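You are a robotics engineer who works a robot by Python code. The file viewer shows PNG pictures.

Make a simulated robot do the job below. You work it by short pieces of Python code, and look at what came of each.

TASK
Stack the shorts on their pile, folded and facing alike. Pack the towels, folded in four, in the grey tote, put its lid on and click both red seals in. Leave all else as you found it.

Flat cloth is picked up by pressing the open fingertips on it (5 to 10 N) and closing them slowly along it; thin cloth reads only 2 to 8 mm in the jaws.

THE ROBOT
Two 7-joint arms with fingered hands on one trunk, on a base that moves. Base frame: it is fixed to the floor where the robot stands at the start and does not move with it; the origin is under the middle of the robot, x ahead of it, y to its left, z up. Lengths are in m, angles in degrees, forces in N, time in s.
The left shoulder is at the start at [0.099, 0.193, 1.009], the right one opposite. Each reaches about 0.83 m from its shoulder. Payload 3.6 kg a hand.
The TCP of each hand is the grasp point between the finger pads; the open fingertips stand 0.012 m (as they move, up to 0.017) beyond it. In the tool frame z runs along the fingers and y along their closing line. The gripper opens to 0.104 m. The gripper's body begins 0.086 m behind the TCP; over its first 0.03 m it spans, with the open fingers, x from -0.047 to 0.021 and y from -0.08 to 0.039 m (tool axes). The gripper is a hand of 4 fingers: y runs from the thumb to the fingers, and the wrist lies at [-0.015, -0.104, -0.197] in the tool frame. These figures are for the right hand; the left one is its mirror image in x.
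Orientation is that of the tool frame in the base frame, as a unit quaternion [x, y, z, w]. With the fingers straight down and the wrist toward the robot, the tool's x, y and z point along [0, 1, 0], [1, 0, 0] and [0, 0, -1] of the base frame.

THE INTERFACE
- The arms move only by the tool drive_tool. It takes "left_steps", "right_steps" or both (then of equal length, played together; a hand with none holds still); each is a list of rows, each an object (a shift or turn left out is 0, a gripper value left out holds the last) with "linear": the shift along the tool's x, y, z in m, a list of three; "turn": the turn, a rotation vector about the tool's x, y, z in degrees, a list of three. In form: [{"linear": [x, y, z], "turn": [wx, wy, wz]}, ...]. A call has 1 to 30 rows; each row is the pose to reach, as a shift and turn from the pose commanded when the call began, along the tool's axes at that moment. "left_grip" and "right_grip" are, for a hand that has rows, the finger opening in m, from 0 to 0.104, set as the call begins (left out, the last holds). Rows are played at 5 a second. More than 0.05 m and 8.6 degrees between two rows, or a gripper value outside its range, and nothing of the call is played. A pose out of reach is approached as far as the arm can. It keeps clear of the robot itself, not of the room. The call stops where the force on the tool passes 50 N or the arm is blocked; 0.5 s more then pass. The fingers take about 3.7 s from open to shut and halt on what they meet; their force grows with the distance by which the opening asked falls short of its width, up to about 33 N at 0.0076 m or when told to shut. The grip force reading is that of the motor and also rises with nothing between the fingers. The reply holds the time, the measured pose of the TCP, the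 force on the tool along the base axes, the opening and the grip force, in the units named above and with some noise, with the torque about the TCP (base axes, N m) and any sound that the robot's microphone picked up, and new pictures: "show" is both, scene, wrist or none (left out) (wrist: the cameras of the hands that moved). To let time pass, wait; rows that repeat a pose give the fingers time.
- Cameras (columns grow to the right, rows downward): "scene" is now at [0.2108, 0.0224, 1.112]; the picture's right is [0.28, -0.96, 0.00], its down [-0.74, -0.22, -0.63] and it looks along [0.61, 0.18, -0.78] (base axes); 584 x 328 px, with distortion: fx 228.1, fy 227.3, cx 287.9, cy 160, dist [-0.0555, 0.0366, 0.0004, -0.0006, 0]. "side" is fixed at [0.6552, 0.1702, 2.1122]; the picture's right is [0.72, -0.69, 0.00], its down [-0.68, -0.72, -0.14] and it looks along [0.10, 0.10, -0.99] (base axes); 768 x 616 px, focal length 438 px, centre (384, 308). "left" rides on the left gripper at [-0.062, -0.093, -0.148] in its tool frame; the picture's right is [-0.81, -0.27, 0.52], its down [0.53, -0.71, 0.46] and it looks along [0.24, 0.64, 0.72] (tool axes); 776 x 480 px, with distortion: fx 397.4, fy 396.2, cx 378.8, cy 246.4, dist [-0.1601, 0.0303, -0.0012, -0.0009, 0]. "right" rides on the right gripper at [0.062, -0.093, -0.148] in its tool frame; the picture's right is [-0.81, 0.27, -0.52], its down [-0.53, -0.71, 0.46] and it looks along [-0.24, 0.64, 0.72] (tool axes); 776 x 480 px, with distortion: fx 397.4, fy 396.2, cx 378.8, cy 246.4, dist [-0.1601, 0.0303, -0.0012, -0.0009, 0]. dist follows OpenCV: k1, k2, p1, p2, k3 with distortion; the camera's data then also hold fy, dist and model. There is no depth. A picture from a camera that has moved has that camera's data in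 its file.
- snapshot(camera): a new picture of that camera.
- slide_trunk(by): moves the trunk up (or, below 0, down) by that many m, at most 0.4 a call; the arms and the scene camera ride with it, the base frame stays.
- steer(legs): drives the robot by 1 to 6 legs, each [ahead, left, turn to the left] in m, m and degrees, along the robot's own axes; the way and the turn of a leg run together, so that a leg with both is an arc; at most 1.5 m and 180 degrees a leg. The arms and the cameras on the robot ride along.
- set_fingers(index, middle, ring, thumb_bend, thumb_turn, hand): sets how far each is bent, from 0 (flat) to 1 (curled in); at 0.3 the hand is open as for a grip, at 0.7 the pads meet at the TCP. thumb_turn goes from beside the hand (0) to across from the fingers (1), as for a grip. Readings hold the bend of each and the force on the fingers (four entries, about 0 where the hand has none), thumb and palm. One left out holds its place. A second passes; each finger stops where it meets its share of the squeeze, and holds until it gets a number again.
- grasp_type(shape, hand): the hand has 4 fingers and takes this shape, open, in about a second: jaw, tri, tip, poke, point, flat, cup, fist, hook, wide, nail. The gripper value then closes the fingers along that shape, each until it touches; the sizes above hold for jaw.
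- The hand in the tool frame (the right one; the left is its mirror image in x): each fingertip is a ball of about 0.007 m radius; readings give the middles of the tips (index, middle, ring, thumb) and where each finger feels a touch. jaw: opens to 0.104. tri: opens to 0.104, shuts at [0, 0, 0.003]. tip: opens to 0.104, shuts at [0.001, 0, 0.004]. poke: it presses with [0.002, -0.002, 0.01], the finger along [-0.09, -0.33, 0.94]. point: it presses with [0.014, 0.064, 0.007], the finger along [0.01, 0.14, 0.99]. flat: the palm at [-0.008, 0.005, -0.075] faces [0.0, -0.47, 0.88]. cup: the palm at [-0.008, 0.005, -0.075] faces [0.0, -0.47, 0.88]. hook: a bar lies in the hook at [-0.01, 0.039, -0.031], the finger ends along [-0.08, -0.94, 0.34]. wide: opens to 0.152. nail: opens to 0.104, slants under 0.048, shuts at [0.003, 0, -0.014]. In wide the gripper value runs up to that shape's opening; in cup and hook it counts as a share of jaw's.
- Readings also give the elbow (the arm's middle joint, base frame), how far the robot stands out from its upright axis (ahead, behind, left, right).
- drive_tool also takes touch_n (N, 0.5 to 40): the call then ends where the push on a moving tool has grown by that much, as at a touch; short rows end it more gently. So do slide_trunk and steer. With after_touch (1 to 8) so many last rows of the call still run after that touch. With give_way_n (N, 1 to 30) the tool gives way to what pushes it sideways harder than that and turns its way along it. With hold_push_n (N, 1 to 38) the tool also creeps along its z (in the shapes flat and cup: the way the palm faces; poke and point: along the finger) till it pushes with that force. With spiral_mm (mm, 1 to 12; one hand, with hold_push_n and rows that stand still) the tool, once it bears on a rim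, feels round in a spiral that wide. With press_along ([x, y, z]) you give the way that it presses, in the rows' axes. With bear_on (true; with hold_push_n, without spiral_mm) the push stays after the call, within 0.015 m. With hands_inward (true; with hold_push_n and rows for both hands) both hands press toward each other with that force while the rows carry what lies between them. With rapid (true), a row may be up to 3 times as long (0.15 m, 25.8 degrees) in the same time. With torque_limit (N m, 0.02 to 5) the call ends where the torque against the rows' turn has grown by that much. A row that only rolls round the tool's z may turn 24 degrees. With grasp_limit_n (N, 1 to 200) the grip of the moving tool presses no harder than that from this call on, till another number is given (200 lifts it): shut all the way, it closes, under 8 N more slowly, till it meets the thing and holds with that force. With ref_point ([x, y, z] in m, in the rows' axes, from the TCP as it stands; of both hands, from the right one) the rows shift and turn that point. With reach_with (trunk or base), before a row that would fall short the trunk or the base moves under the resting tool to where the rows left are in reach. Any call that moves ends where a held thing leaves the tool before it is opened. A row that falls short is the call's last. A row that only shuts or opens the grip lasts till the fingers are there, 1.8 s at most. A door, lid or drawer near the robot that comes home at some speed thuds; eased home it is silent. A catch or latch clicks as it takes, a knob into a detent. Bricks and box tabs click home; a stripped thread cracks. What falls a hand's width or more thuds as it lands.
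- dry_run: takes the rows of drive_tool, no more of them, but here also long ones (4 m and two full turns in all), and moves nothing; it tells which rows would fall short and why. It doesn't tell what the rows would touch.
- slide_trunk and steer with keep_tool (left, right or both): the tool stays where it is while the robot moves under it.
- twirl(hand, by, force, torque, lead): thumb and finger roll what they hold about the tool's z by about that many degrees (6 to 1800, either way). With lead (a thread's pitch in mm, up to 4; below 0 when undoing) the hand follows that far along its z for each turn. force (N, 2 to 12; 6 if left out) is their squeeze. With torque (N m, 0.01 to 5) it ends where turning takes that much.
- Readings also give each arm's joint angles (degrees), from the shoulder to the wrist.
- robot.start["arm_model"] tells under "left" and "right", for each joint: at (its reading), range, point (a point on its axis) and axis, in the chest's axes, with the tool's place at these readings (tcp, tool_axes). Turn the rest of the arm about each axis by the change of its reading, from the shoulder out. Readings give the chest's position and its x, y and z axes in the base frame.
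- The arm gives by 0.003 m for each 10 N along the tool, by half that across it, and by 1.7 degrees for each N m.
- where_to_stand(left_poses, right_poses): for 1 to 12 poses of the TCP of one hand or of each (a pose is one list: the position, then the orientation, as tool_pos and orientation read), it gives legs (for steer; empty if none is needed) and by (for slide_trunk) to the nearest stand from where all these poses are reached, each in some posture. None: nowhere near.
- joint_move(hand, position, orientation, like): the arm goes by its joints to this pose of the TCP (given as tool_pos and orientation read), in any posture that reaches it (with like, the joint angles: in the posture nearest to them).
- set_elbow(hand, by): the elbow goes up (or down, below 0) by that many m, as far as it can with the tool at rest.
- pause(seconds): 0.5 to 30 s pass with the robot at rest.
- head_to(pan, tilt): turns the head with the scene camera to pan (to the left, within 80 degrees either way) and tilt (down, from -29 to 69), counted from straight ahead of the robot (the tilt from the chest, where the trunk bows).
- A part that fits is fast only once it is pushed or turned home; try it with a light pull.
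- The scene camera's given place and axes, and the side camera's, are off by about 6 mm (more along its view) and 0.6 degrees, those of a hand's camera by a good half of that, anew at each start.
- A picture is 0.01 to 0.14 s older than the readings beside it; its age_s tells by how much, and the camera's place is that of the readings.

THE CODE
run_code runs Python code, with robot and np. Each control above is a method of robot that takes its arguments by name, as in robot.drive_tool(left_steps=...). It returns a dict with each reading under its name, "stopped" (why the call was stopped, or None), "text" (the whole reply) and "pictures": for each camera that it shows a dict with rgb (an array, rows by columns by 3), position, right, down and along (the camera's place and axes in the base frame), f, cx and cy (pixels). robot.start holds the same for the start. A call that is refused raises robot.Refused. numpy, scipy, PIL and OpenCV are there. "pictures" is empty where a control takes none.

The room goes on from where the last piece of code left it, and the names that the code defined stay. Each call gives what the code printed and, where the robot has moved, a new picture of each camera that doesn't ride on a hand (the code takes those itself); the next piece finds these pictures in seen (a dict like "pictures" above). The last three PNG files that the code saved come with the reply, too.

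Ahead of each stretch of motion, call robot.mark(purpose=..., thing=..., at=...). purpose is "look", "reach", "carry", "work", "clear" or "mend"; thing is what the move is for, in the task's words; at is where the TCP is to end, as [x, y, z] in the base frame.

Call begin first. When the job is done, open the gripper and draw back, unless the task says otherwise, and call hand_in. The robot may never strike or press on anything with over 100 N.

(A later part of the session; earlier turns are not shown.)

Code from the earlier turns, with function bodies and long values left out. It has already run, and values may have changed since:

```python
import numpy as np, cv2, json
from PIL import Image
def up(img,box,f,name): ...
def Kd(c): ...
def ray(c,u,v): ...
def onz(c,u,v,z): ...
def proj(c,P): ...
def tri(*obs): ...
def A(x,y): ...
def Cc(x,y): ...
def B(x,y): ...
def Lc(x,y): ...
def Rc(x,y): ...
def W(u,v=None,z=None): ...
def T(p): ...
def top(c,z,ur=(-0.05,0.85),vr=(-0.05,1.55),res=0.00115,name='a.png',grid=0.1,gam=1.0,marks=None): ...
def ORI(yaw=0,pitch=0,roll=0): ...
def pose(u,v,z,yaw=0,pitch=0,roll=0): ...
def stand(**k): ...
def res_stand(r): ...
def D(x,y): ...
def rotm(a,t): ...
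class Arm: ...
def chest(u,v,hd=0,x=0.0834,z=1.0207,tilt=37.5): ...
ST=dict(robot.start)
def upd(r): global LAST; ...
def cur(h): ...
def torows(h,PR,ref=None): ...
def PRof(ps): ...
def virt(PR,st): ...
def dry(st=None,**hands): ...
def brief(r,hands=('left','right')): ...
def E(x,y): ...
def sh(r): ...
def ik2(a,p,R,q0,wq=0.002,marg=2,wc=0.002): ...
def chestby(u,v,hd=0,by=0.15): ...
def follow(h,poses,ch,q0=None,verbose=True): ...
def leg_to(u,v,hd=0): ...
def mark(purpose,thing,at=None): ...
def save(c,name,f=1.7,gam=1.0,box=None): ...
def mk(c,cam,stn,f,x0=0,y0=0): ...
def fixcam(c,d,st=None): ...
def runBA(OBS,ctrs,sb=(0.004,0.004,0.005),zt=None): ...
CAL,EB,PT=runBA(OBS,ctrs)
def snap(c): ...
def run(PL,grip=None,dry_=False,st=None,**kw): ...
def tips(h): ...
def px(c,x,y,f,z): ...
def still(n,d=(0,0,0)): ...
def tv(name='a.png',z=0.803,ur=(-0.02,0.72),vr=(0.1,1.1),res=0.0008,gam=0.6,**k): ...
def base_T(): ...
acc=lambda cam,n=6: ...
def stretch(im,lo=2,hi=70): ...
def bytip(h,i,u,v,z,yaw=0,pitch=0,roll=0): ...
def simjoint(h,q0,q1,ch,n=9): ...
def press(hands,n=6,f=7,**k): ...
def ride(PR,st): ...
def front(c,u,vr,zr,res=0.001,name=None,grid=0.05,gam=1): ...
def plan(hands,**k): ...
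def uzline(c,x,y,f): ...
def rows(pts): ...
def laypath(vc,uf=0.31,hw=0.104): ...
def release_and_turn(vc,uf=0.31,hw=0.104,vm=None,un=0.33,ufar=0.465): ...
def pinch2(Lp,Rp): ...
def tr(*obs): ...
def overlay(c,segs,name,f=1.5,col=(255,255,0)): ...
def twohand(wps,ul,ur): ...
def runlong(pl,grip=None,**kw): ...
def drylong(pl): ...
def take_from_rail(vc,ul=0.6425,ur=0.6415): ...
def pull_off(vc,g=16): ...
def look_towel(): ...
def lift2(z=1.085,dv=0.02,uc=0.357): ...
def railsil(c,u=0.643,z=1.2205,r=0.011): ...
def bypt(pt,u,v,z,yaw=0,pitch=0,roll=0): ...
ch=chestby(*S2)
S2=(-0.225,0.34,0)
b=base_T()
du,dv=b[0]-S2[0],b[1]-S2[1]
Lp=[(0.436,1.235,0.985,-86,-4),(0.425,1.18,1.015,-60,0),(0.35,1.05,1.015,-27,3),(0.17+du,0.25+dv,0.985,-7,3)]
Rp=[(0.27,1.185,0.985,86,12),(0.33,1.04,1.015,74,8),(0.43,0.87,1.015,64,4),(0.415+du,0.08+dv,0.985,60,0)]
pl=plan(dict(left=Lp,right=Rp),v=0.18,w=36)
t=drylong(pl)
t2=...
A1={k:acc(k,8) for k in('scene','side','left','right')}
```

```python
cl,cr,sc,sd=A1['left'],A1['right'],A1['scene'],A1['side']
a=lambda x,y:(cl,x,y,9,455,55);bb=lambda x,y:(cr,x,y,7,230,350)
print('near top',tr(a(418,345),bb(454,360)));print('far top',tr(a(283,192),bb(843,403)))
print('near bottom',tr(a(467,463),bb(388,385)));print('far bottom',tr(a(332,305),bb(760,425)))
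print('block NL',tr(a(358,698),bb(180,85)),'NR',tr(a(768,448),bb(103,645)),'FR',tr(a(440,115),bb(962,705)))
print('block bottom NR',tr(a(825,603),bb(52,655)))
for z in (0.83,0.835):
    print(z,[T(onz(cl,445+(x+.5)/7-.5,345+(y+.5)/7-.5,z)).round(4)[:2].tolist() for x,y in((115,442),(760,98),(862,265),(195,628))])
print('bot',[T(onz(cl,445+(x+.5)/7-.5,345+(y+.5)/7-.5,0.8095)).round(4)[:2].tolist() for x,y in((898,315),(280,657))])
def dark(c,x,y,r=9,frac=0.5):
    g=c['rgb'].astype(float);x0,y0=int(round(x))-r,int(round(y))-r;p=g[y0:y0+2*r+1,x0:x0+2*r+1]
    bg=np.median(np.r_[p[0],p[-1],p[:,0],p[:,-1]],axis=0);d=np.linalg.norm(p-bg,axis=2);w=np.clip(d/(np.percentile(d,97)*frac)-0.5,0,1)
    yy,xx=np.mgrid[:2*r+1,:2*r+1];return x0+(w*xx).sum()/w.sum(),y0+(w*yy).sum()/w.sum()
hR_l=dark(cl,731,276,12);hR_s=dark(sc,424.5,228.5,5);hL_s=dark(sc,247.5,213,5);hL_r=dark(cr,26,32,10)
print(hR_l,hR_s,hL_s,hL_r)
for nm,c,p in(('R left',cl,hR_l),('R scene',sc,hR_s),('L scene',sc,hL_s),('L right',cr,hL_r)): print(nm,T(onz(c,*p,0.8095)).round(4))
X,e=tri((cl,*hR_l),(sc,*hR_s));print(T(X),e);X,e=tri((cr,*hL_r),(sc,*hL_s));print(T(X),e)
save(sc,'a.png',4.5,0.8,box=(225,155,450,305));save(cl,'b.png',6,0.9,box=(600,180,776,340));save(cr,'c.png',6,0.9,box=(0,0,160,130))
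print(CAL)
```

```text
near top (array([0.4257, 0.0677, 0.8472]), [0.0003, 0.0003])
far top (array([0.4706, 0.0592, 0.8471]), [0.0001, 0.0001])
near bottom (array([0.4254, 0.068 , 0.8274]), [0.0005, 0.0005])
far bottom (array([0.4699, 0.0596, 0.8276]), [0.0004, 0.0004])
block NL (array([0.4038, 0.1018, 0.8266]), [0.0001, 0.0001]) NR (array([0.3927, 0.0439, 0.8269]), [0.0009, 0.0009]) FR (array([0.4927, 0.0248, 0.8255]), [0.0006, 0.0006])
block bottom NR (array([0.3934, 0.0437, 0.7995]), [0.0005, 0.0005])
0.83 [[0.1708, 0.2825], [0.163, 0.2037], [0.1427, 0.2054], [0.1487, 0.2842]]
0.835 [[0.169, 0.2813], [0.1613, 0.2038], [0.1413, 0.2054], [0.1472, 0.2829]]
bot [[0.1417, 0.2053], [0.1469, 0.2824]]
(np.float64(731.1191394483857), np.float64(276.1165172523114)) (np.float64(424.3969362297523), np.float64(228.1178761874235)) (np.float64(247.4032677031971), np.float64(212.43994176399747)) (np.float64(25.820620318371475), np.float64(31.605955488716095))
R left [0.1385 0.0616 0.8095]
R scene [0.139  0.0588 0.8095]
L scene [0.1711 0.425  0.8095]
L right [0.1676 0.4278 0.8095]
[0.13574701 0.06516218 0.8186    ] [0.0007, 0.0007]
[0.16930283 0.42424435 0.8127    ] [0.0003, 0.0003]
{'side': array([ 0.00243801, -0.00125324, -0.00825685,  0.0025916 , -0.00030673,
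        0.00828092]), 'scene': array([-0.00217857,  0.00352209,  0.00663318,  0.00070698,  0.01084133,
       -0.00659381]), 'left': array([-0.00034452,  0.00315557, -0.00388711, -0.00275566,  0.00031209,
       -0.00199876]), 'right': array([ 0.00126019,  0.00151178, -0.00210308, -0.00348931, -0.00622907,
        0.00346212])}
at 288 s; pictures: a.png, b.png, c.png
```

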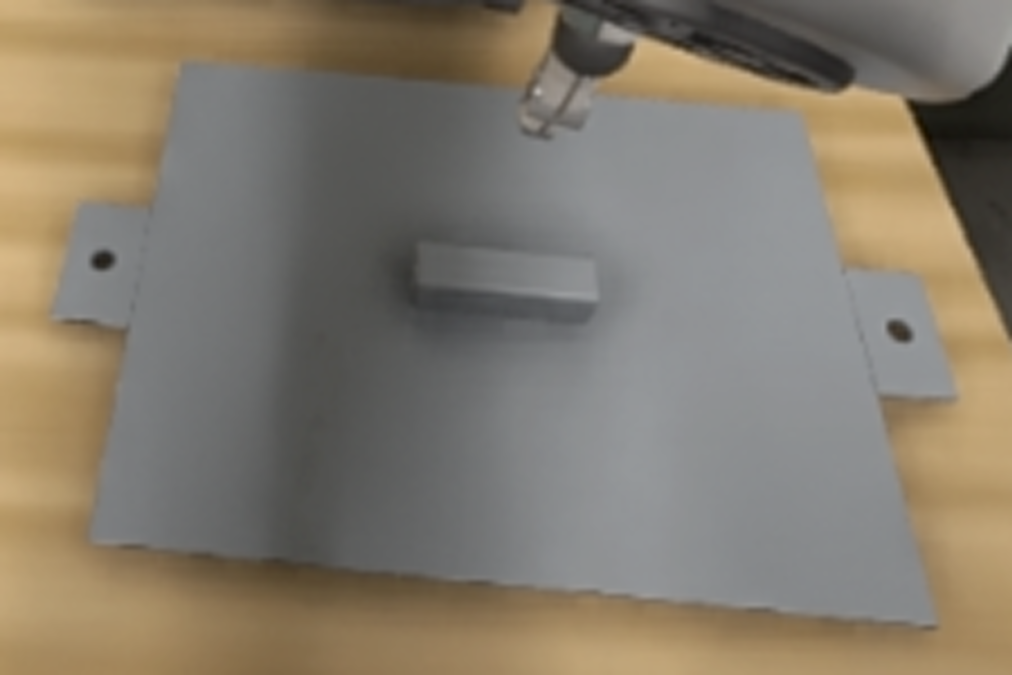

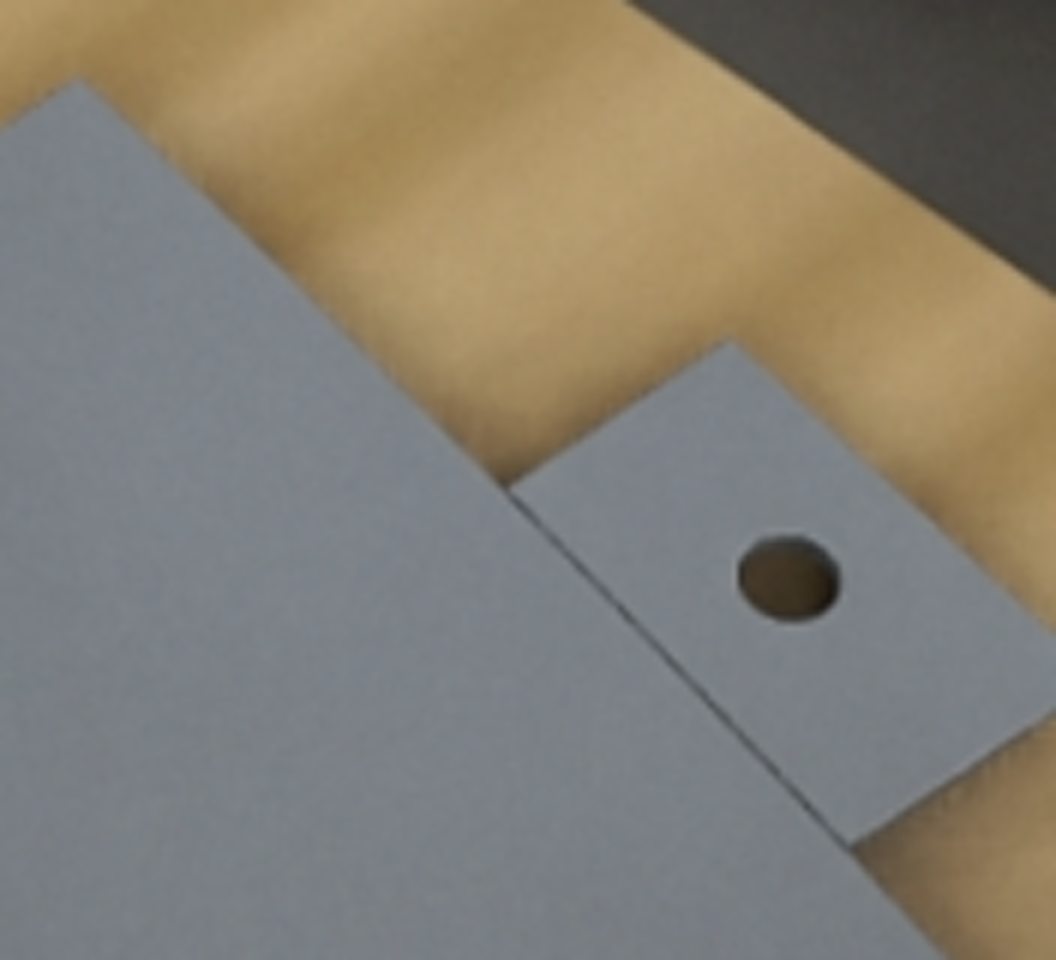

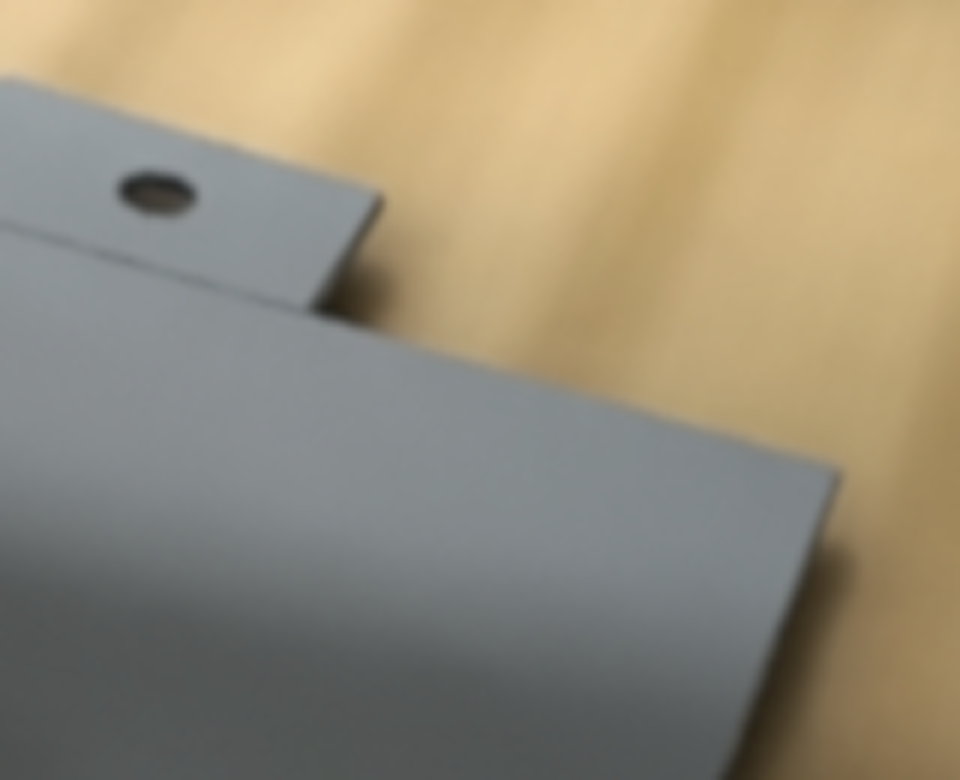

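```python
mark('reach','red seals',(0.4256,0.0678,0.8435))
r=upd(robot.grasp_type(shape='tri',hand='right'));brief(r,['right']);print(ST['right_fingertips'])
Lp=[(0.157,0.245,0.90,-5,0.5),(0.1555,0.2437,0.8265,-4.9,0)]
Rp=[(0.4245,0.069,0.93,60,0),(0.4256,0.0678,0.878,60,0)]
pl=plan(dict(left=Lp,right=Rp),v=0.085,ease=0.6);t=drylong(pl);print(len(pl['left']),t)
if t.startswith('every'):
    mark('reach','lid',Lp[-1])
    r=run(pl,grip=dict(left=0.045,right=0.042));print(ST['right_fingertips'],tips('left'))
    A2={k:acc(k,6) for k in('scene','left','right')}
    save(A2['left'],'a.png',1.3,0.8);save(A2['right'],'b.png',1.3,0.8);save(A2['scene'],'c.png',2,0.8)
```

```text
t 288.8 stopped: None
right T [0.4185 0.0877 0.9857] F [0.4 0.8 0.5] w 0.0979 gf 0.0 q [114, 44, -71, 58, 106, -75, -49] ff [0.0, 0.1, 0.1, 0.0, 0.0, 0.0]
[[0.0077, 0.0569, 0.0044], [-0.0094, 0.0585, 0.0046], [-0.024, -0.0079, -0.0497], [0.0, -0.0592, 0.0021]]
13 every row is in reach
t 291.9 stopped: None
left T [0.1555 0.2438 0.8261] F [-0.2  0.1 -0.1] w 0.0455 gf 0.0 q [110, 4, -108, 118, 38, -93, 115] ff [0.0, 0.0, 0.0, 0.0, 0.0, 0.0]
right T [0.4255 0.0677 0.8782] F [ 0.4  0.7 -0.1] w 0.0416 gf 0.0 q [102, 41, -69, 50, 106, -68, -60] ff [0.0, 0.0, 0.1, 0.0, 0.0, 0.0]
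    left joints allow a turn about the tool's z of: [90.0, -70.0] | right joints allow a turn about the tool's z of: [170.0, -10.0]
[[0.0078, 0.0278, 0.0042], [-0.008, 0.0285, 0.0042], [-0.0249, -0.0072, -0.0558], [0.0001, -0.029, 0.0026]] [[0.1839 0.2351 0.8224]
 [0.1868 0.2516 0.8222]
 [0.188  0.2696 0.8267]
 [0.1256 0.246  0.8231]]
at 292 s; pictures: scene, side, a.png, b.png, c.png
```

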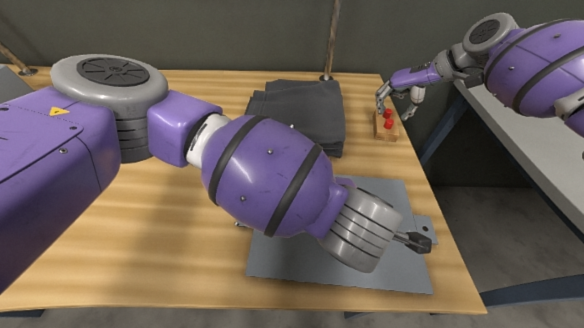

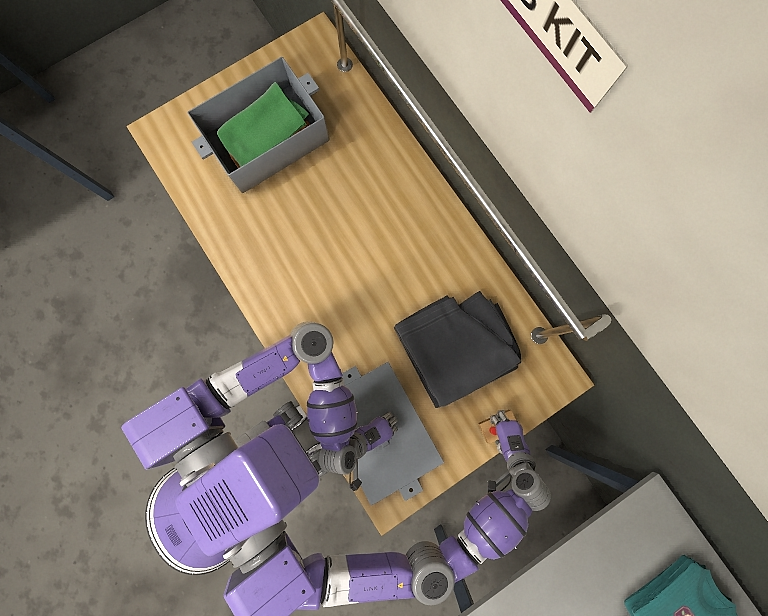

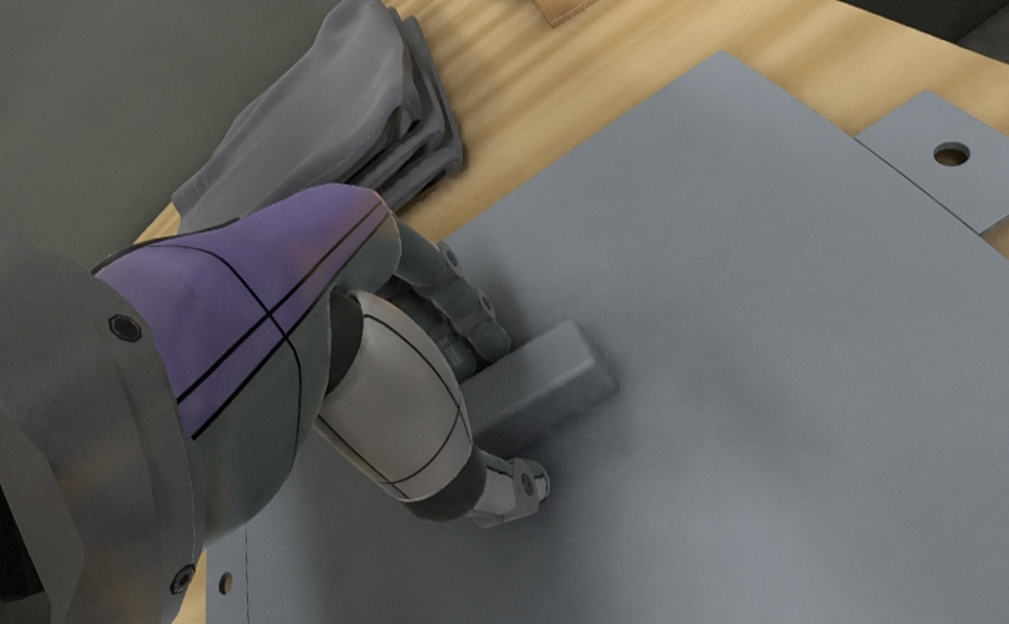

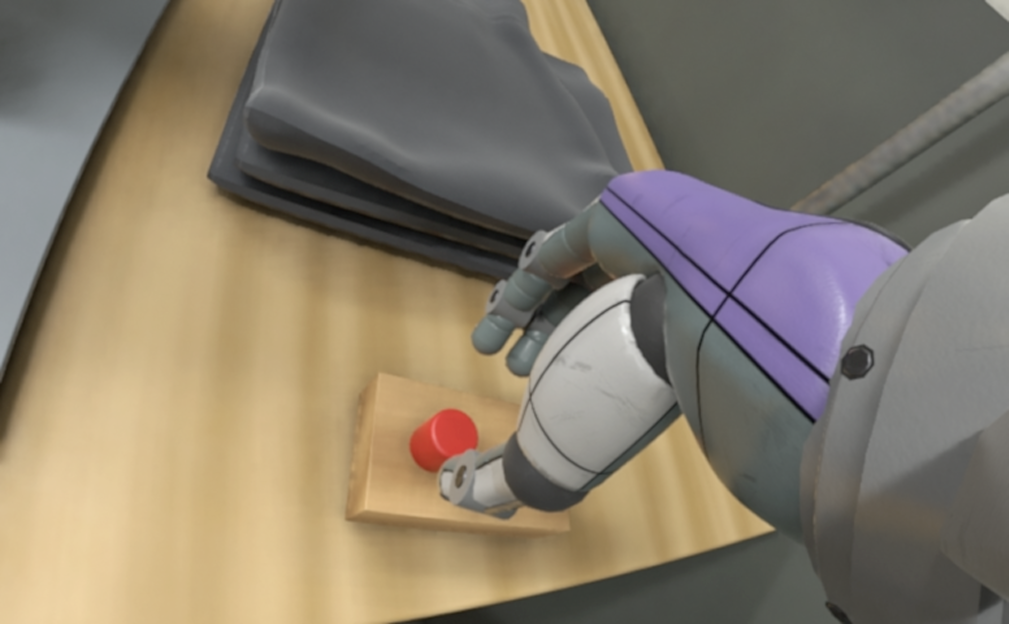

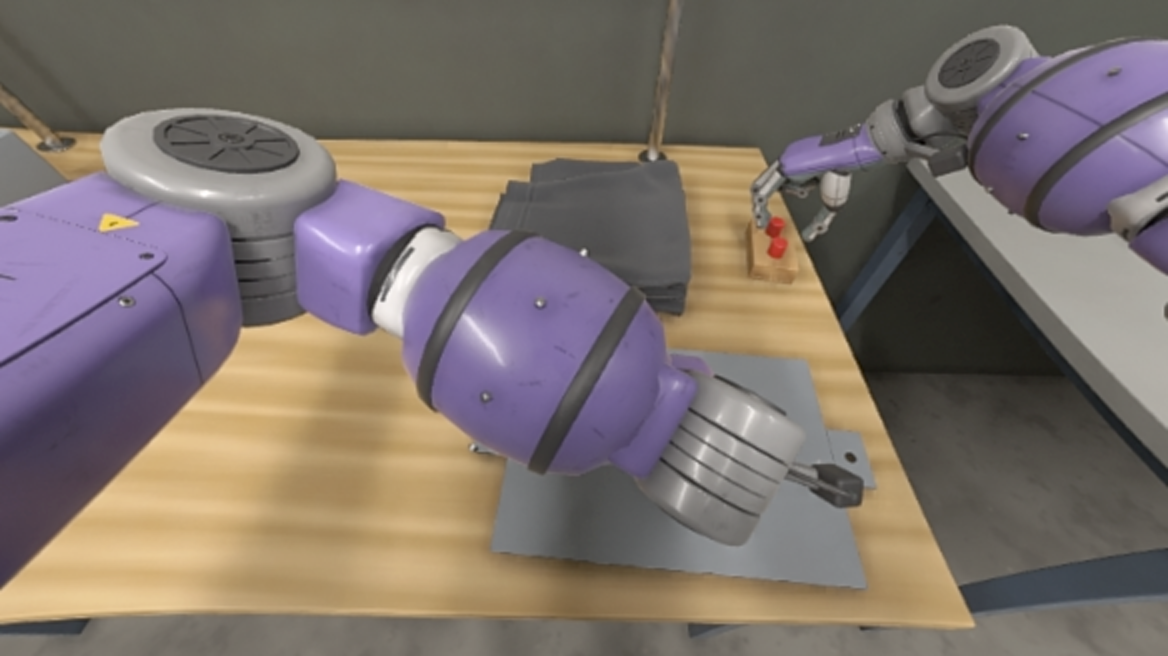

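```python
def circ(P,r,n=28,ax=None):
    a=np.linspace(0,2*np.pi,n,endpoint=False);ax=np.eye(3) if ax is None else ax
    return np.array(P)+r*(np.outer(np.cos(a),ax[:,0])+np.outer(np.sin(a),ax[:,1]))
def ov(c,Ps,box,f,name,gam=0.9,col=(255,255,0)):
    im=(255*(c['rgb']/255.)**gam).astype('u1')[box[1]:box[3],box[0]:box[2]];im=cv2.resize(im,None,fx=f,fy=f,interpolation=cv2.INTER_CUBIC)
    cols=[col,(0,255,255),(255,0,255),(0,255,0)]
    for i,P in enumerate(Ps):
        for p in proj(c,np.atleast_2d(P)): cv2.circle(im,(int(round((p[0]-box[0]+.5)*f-.5)),int(round((p[1]-box[1]+.5)*f-.5))),1,cols[i%4],-1)
    if name: Image.fromarray(im).save(name)
    return im
ov(A2['right'],[circ(W(0.4256,0.0678,0.8472),0.01),circ(W(0.4256,0.0678,0.8273),0.01)],(290,290,410,390),8,'a.png')
save(A2['left'],'b.png',10,0.9,box=(695,90,775,150));save(A2['left'],'c.png',10,0.7,box=(145,415,205,480))
```

```text
at 292 s; pictures: a.png, b.png, c.png
```

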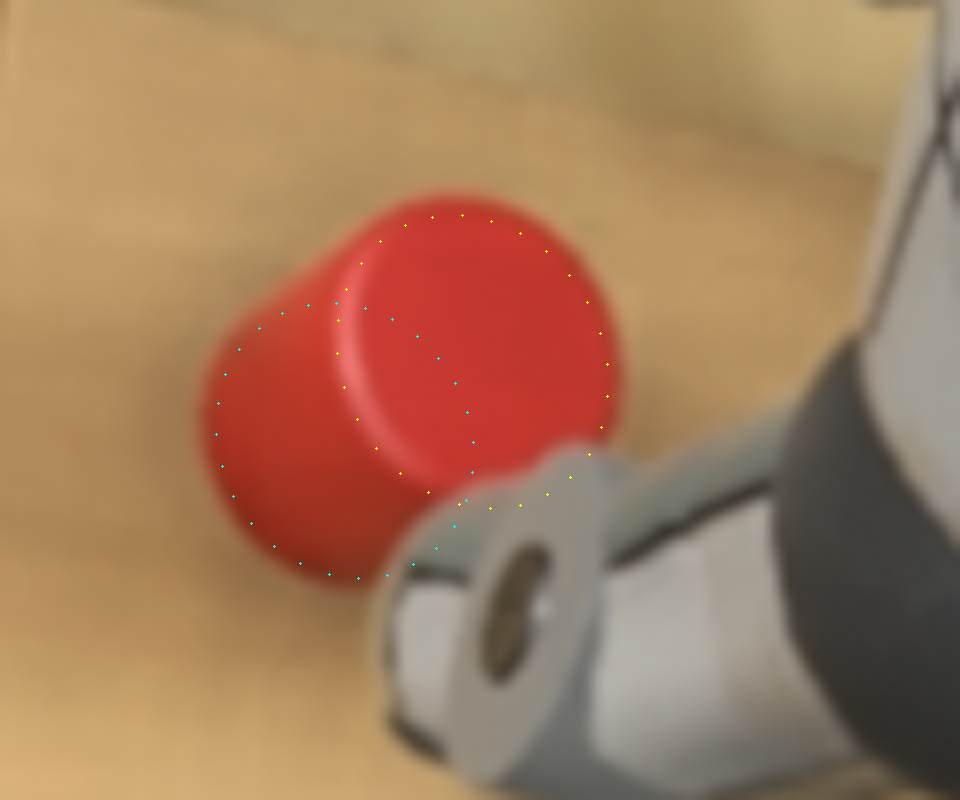

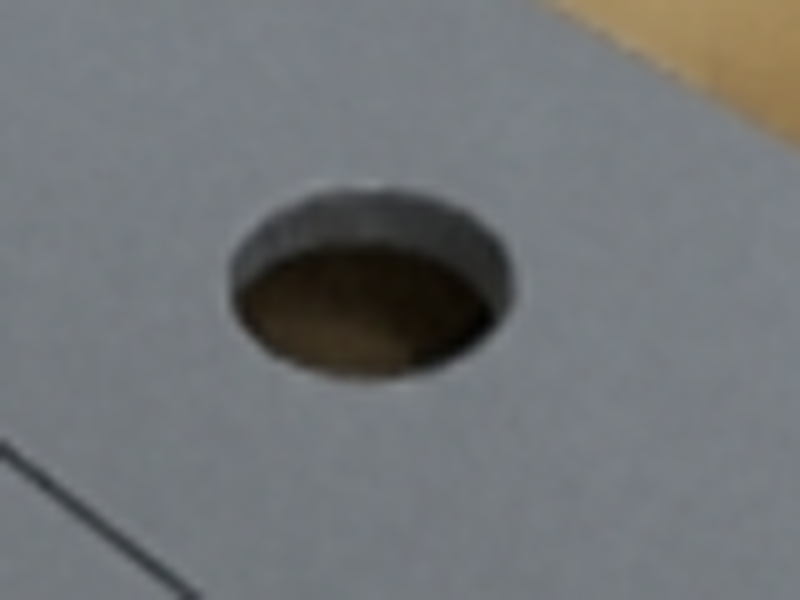

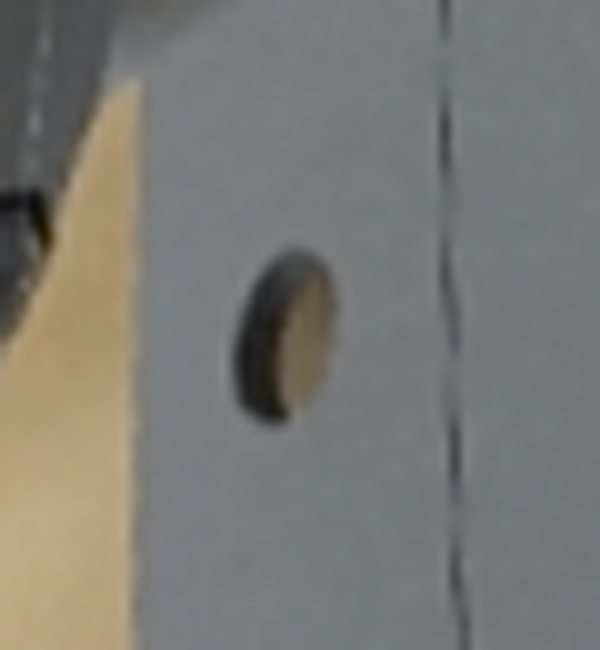

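```python
hR2=(695+(372+.5)/10-.5,90+(283+.5)/10-.5);hL2=(145+(287+.5)/10-.5,415+(337+.5)/10-.5)
X,e=tri((A1['left'],*hR_l),(A2['left'],*hR2));print('R hole',T(X).round(4),e)
for z in(0.8095,0.8115): print(z,T(onz(A2['left'],*hR2,z)).round(4),T(onz(A2['left'],*hL2,z)).round(4),np.linalg.norm(onz(A2['left'],*hR2,z)-onz(A2['left'],*hL2,z)))
print('dia',np.linalg.norm(onz(A2['left'],695+22.8,90+28.3,0.811)-onz(A2['left'],695+51.6,90+28.3,0.811)))
Rp=[(0.4256,0.0680,0.8435,60,0)]
pl=plan(dict(right=Rp),n=5,ease=0.6);pl['left']=[PRof((0.1555,0.2437,0.8265,-4.9,0))]*5
mark('reach','red seals',Rp[-1])
r=run(pl,grip=dict(left=0.024),grasp_limit_n=200)
r=upd(robot.drive_tool(left_steps=still(1),right_steps=still(1),left_grip=0,right_grip=0));brief(r)
print(ST['right_fingertips'],ST['left_fingertips'])
A3={k:acc(k,6) for k in('left','right')}
save(A3['left'],'a.png',1.3,0.8);save(A3['right'],'b.png',1.3,0.8)
```

```text
R hole [0.1387 0.0607 0.808 ] [0.0002, 0.0002]
0.8095 [0.1377 0.0618 0.8095] [0.1695 0.4246 0.8095] 0.3642394910894798
0.8115 [0.1367 0.0634 0.8115] [0.1681 0.4218 0.8115] 0.3598388297900551
dia 0.011700455548708551
t 293.4 stopped: None
right T [0.4255 0.0678 0.8428] F [0.8 0.7 0.4] w 0.0416 gf 0.0 q [99, 40, -68, 46, 106, -66, -64] ff [0.0, 0.0, 0.0, 0.0, 0.1, 0.0]
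left T [0.1555 0.244  0.8267] F [ 0.1 -0.1  0.1] w 0.0265 gf 9.8 q [110, 4, -108, 118, 39, -94, 115] ff [3.2, 1.1, 1.9, 0.1, 6.1, 0.0]
    left joints allow a turn about the tool's z of: [90.0, -70.0] | right joints allow a turn about the tool's z of: [160.0, -10.0]
t 295.7 stopped: None
left T [0.1554 0.2441 0.8274] F [-0.5  0.4  1. ] w 0.0166 gf 33.2 q [110, 4, -108, 118, 39, -93, 114] ff [18.4, 7.8, 3.1, 0.0, 28.2, 0.0]
right T [0.4254 0.0679 0.8433] F [0.6 0.9 0.8] w 0.013 gf 22.2 q [99, 40, -68, 46, 106, -66, -64] ff [10.6, 11.7, 0.1, 0.0, 19.6, 0.0]
    left joints allow a turn about the tool's z of: [90.0, -70.0] | right joints allow a turn about the tool's z of: [160.0, -10.0]
[[0.0079, 0.0115, 0.004], [-0.0087, 0.0131, 0.004], [-0.0256, -0.007, -0.0605], [-0.0001, -0.015, 0.0033]] [[-0.001, 0.0154, 0.0033], [0.0113, 0.0148, 0.0029], [0.0263, 0.0147, 0.0002], [0.0003, -0.0148, 0.0022]]
at 296 s; pictures: scene, side, a.png, b.png
```

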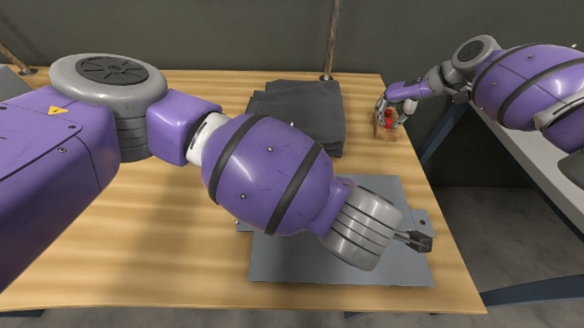

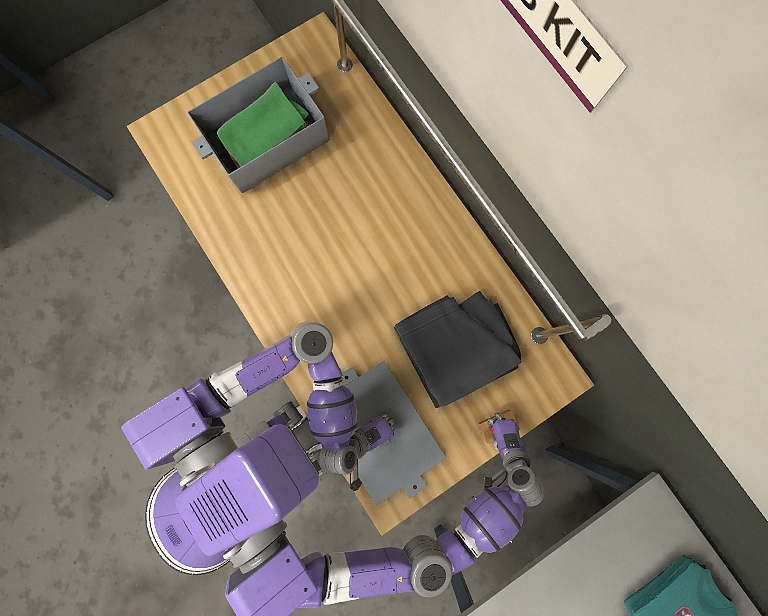

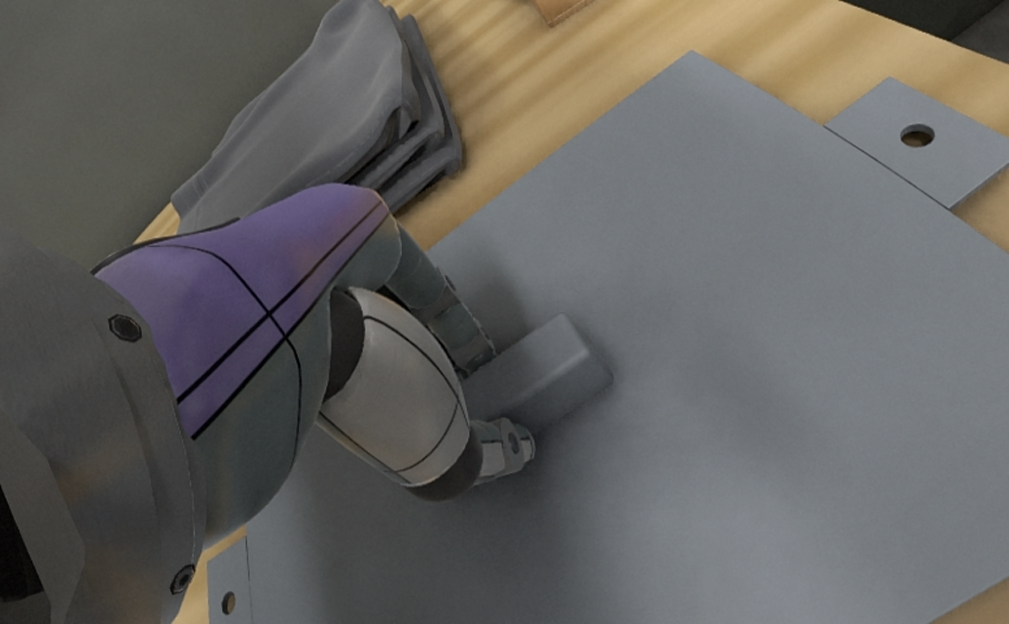

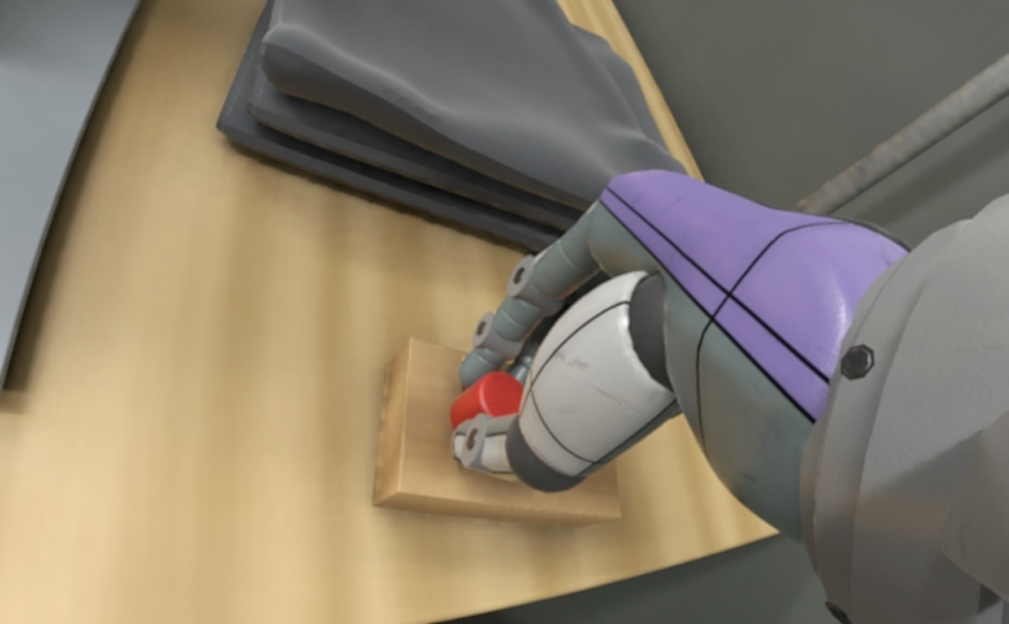

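```python
F0={h:np.array(ST[h+'_wrist_force']) for h in('left','right')}
Lp=[(0.1555,0.2437,0.895,-4.9,0)];Rp=[(0.4256,0.0680,0.912,60,0)]
pl=plan(dict(left=Lp,right=Rp),v=0.05,ease=0.7)
mark('carry','lid',Lp[-1])
r=run(pl);print(ST['left_wrist_torque'] if 'left_wrist_torque' in ST else [k for k in ST if 'torq' in k])
print(ST['right_fingertips'],ST['left_fingertips'])
A4={k:acc(k,6) for k in('left','right','scene')}
save(A4['left'],'a.png',1.3,0.8);save(A4['right'],'b.png',1.3,0.8);save(A4['scene'],'c.png',2,0.8)
```

```text
t 298.1 stopped: None
left T [0.1552 0.2435 0.8944] F [-0.5  0.  -3.4] w 0.0157 gf 32.7 q [117, 4, -100, 122, 49, -98, 113] ff [18.2, 7.7, 4.0, 0.0, 29.9, 0.1]
right T [0.4259 0.0682 0.912 ] F [0.5 0.8 0.3] w 0.0128 gf 22.9 q [106, 42, -70, 52, 105, -71, -57] ff [8.3, 10.2, 0.0, 0.0, 20.1, 0.0]
    left joints allow a turn about the tool's z of: [80.0, -70.0] | right joints allow a turn about the tool's z of: [170.0, -10.0]
['left_ft_torque', 'right_ft_torque']
[[0.0092, 0.0097, 0.0029], [-0.0087, 0.0131, 0.004], [-0.0248, -0.0046, -0.0655], [-0.0001, -0.015, 0.0033]] [[-0.0038, 0.0143, 0.0036], [0.0125, 0.015, 0.0031], [0.0284, 0.0139, 0.0004], [0.0017, -0.015, 0.0013]]
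at 298 s; pictures: scene, side, a.png, b.png, c.png
```

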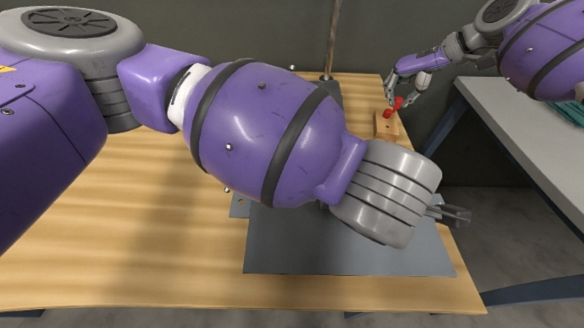

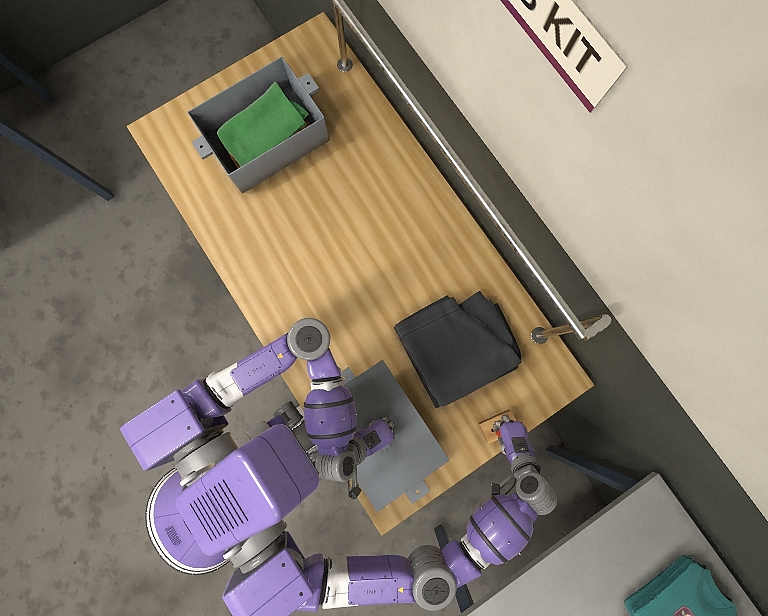

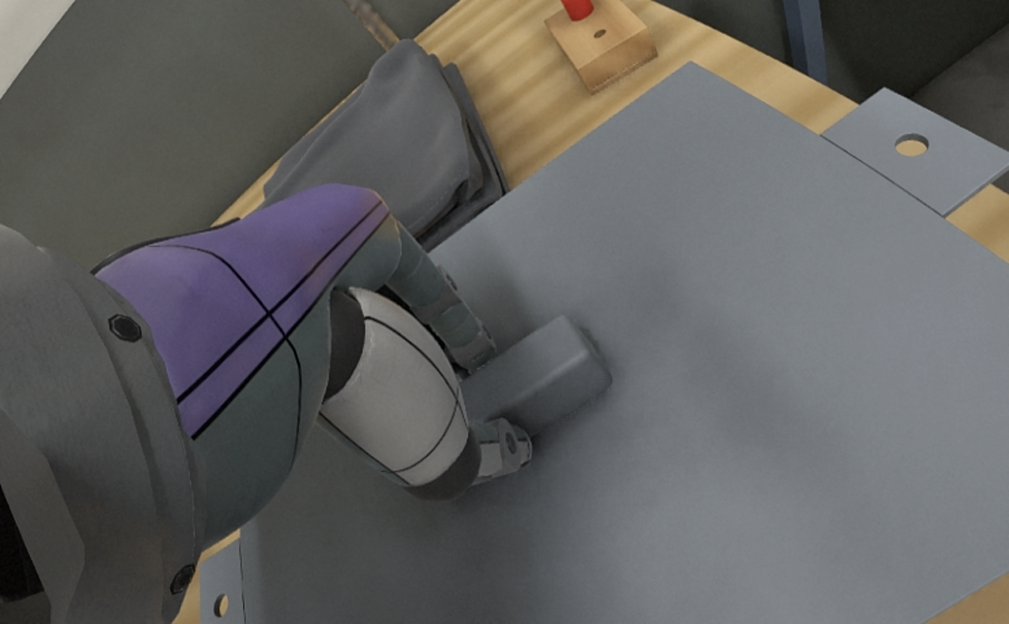

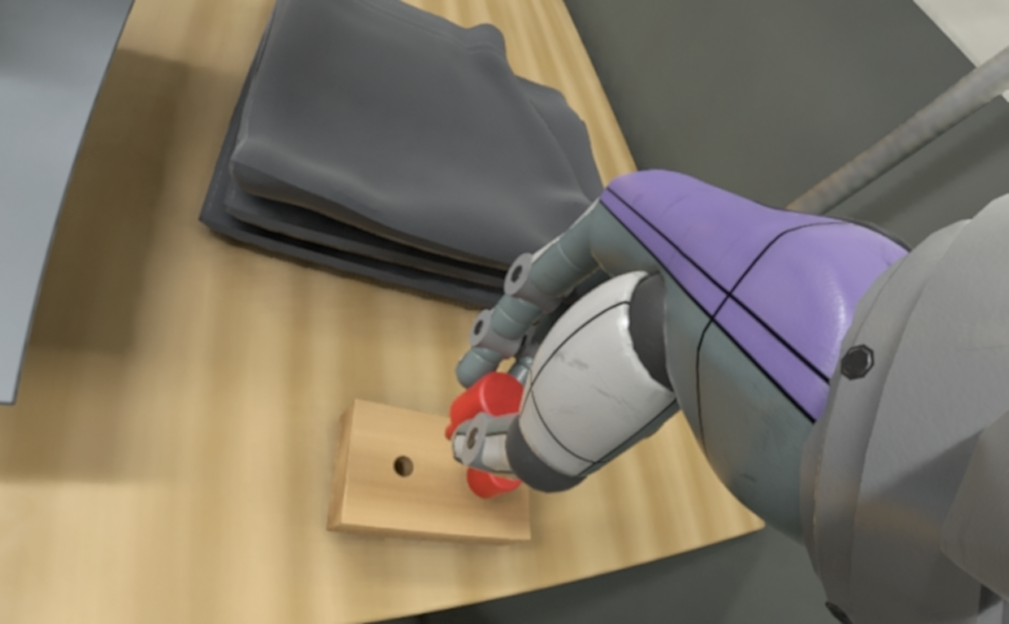

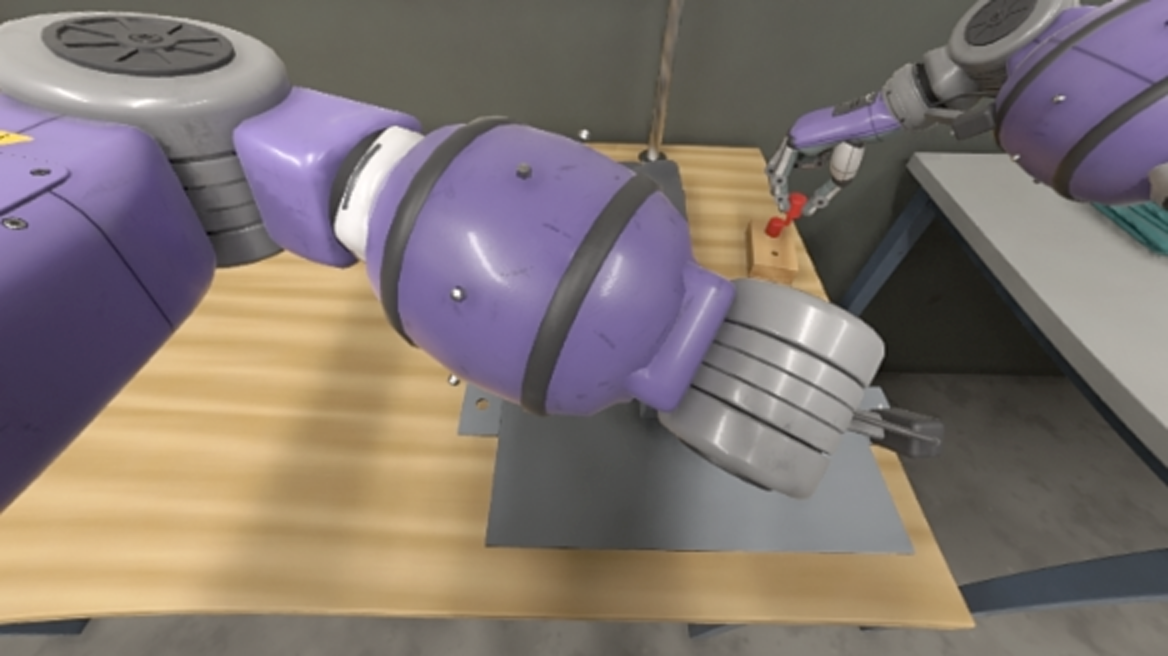

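```python
S3=(-0.19,1.06,0)
b=base_T();du,dv=b[0]-S3[0],b[1]-S3[1]
Lp=[(0.175,0.265,0.95,-14,0),(0.25,0.37,1.0,-50,0),(0.368+du,1.209+dv,1.01,-94,0)]
Rp=[(0.415,0.072,0.96,60,0),(0.37,0.10,1.01,66,0),(0.26+du,0.95+dv,1.03,80,0)]
pl=plan(dict(left=Lp,right=Rp),v=0.13,w=27,ease=0.6);t=drylong(pl);print(len(pl['left']),t)
t2=sh(dry(S3,left=[(0.368,1.209,1.01,-94,0),(0.368,1.209,0.945,-94,0),(0.368,1.209,0.945,-94,0),(0.368,1.209,0.945,-94,0)],right=[(0.26,0.95,1.03,80,0),(0.2,1.1,1.02,85,0),(0.184,1.211,1.0,85,0),(0.184,1.211,0.945,85,0)]));print(t2)
# clearance of the right TCP from the lid outline
for (pL,RL),(pR,RR) in list(zip(pl['left'],pl['right']))[::3]:
    q=RL.T@(pR-pL);print(np.round([max(abs(q[0])-0.205,0),max(abs(q[1])-0.12,0),q[2]],3),end=' ')
if t.startswith('every') and t2.startswith('every'):
    mark('carry','lid',(0.368,1.209,1.01))
    r=runlong(pl)
    if not r['stopped']:
        r=upd(robot.steer(legs=[leg_to(*S3)]));brief(r);print(base_T())
        B1={k:acc(k,8) for k in('left','right','scene','side')}
        save(B1['left'],'a.png',1.3,0.8);save(B1['right'],'b.png',1.3,0.8);save(B1['scene'],'c.png',2,0.8)
```

```text
23 every row is in reach
every row is in reach
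[ 0.     0.163 -0.017] [ 0.     0.161 -0.012] [ 0.     0.158 -0.009] [ 0.     0.16  -0.008] [ 0.     0.164 -0.012] [ 0.     0.152 -0.017] [ 0.     0.146 -0.019] [ 0.     0.145 -0.02 ] t 303.2 stopped: None
left T [0.3355 0.4901 1.0102] F [-0.3 -0.2 -3.3] w 0.0153 gf 32.5 q [118, 41, -77, 74, 118, -83, -61] ff [18.7, 7.1, 5.0, 0.1, 30.6, 0.0]
right T [0.2271 0.2305 1.0294] F [ 0.6  0.9 -0.2] w 0.0124 gf 22.8 q [113, 56, -68, 113, 107, -72, -23] ff [8.9, 11.4, 0.0, 0.0, 20.4, 0.1]
    left joints allow a turn about the tool's z of: [60.0, -240.0] | right joints allow a turn about the tool's z of: [210.0, -160.0]
t 310.0 stopped: None
left T [0.3654 1.2201 1.0101] F [-0.3  0.  -3.3] w 0.0151 gf 32.8 q [118, 41, -77, 74, 118, -83, -61] ff [19.8, 5.1, 3.5, 0.1, 28.5, 0.1]
right T [0.2569 0.9606 1.0299] F [0.3 0.8 0.2] w 0.0137 gf 23.4 q [113, 56, -68, 113, 107, -72, -23] ff [7.7, 11.6, 0.1, 0.0, 19.9, 0.1]
[-0.19279998  1.07055857  0.4915247 ]
at 310 s; pictures: scene, side, a.png, b.png, c.png
```

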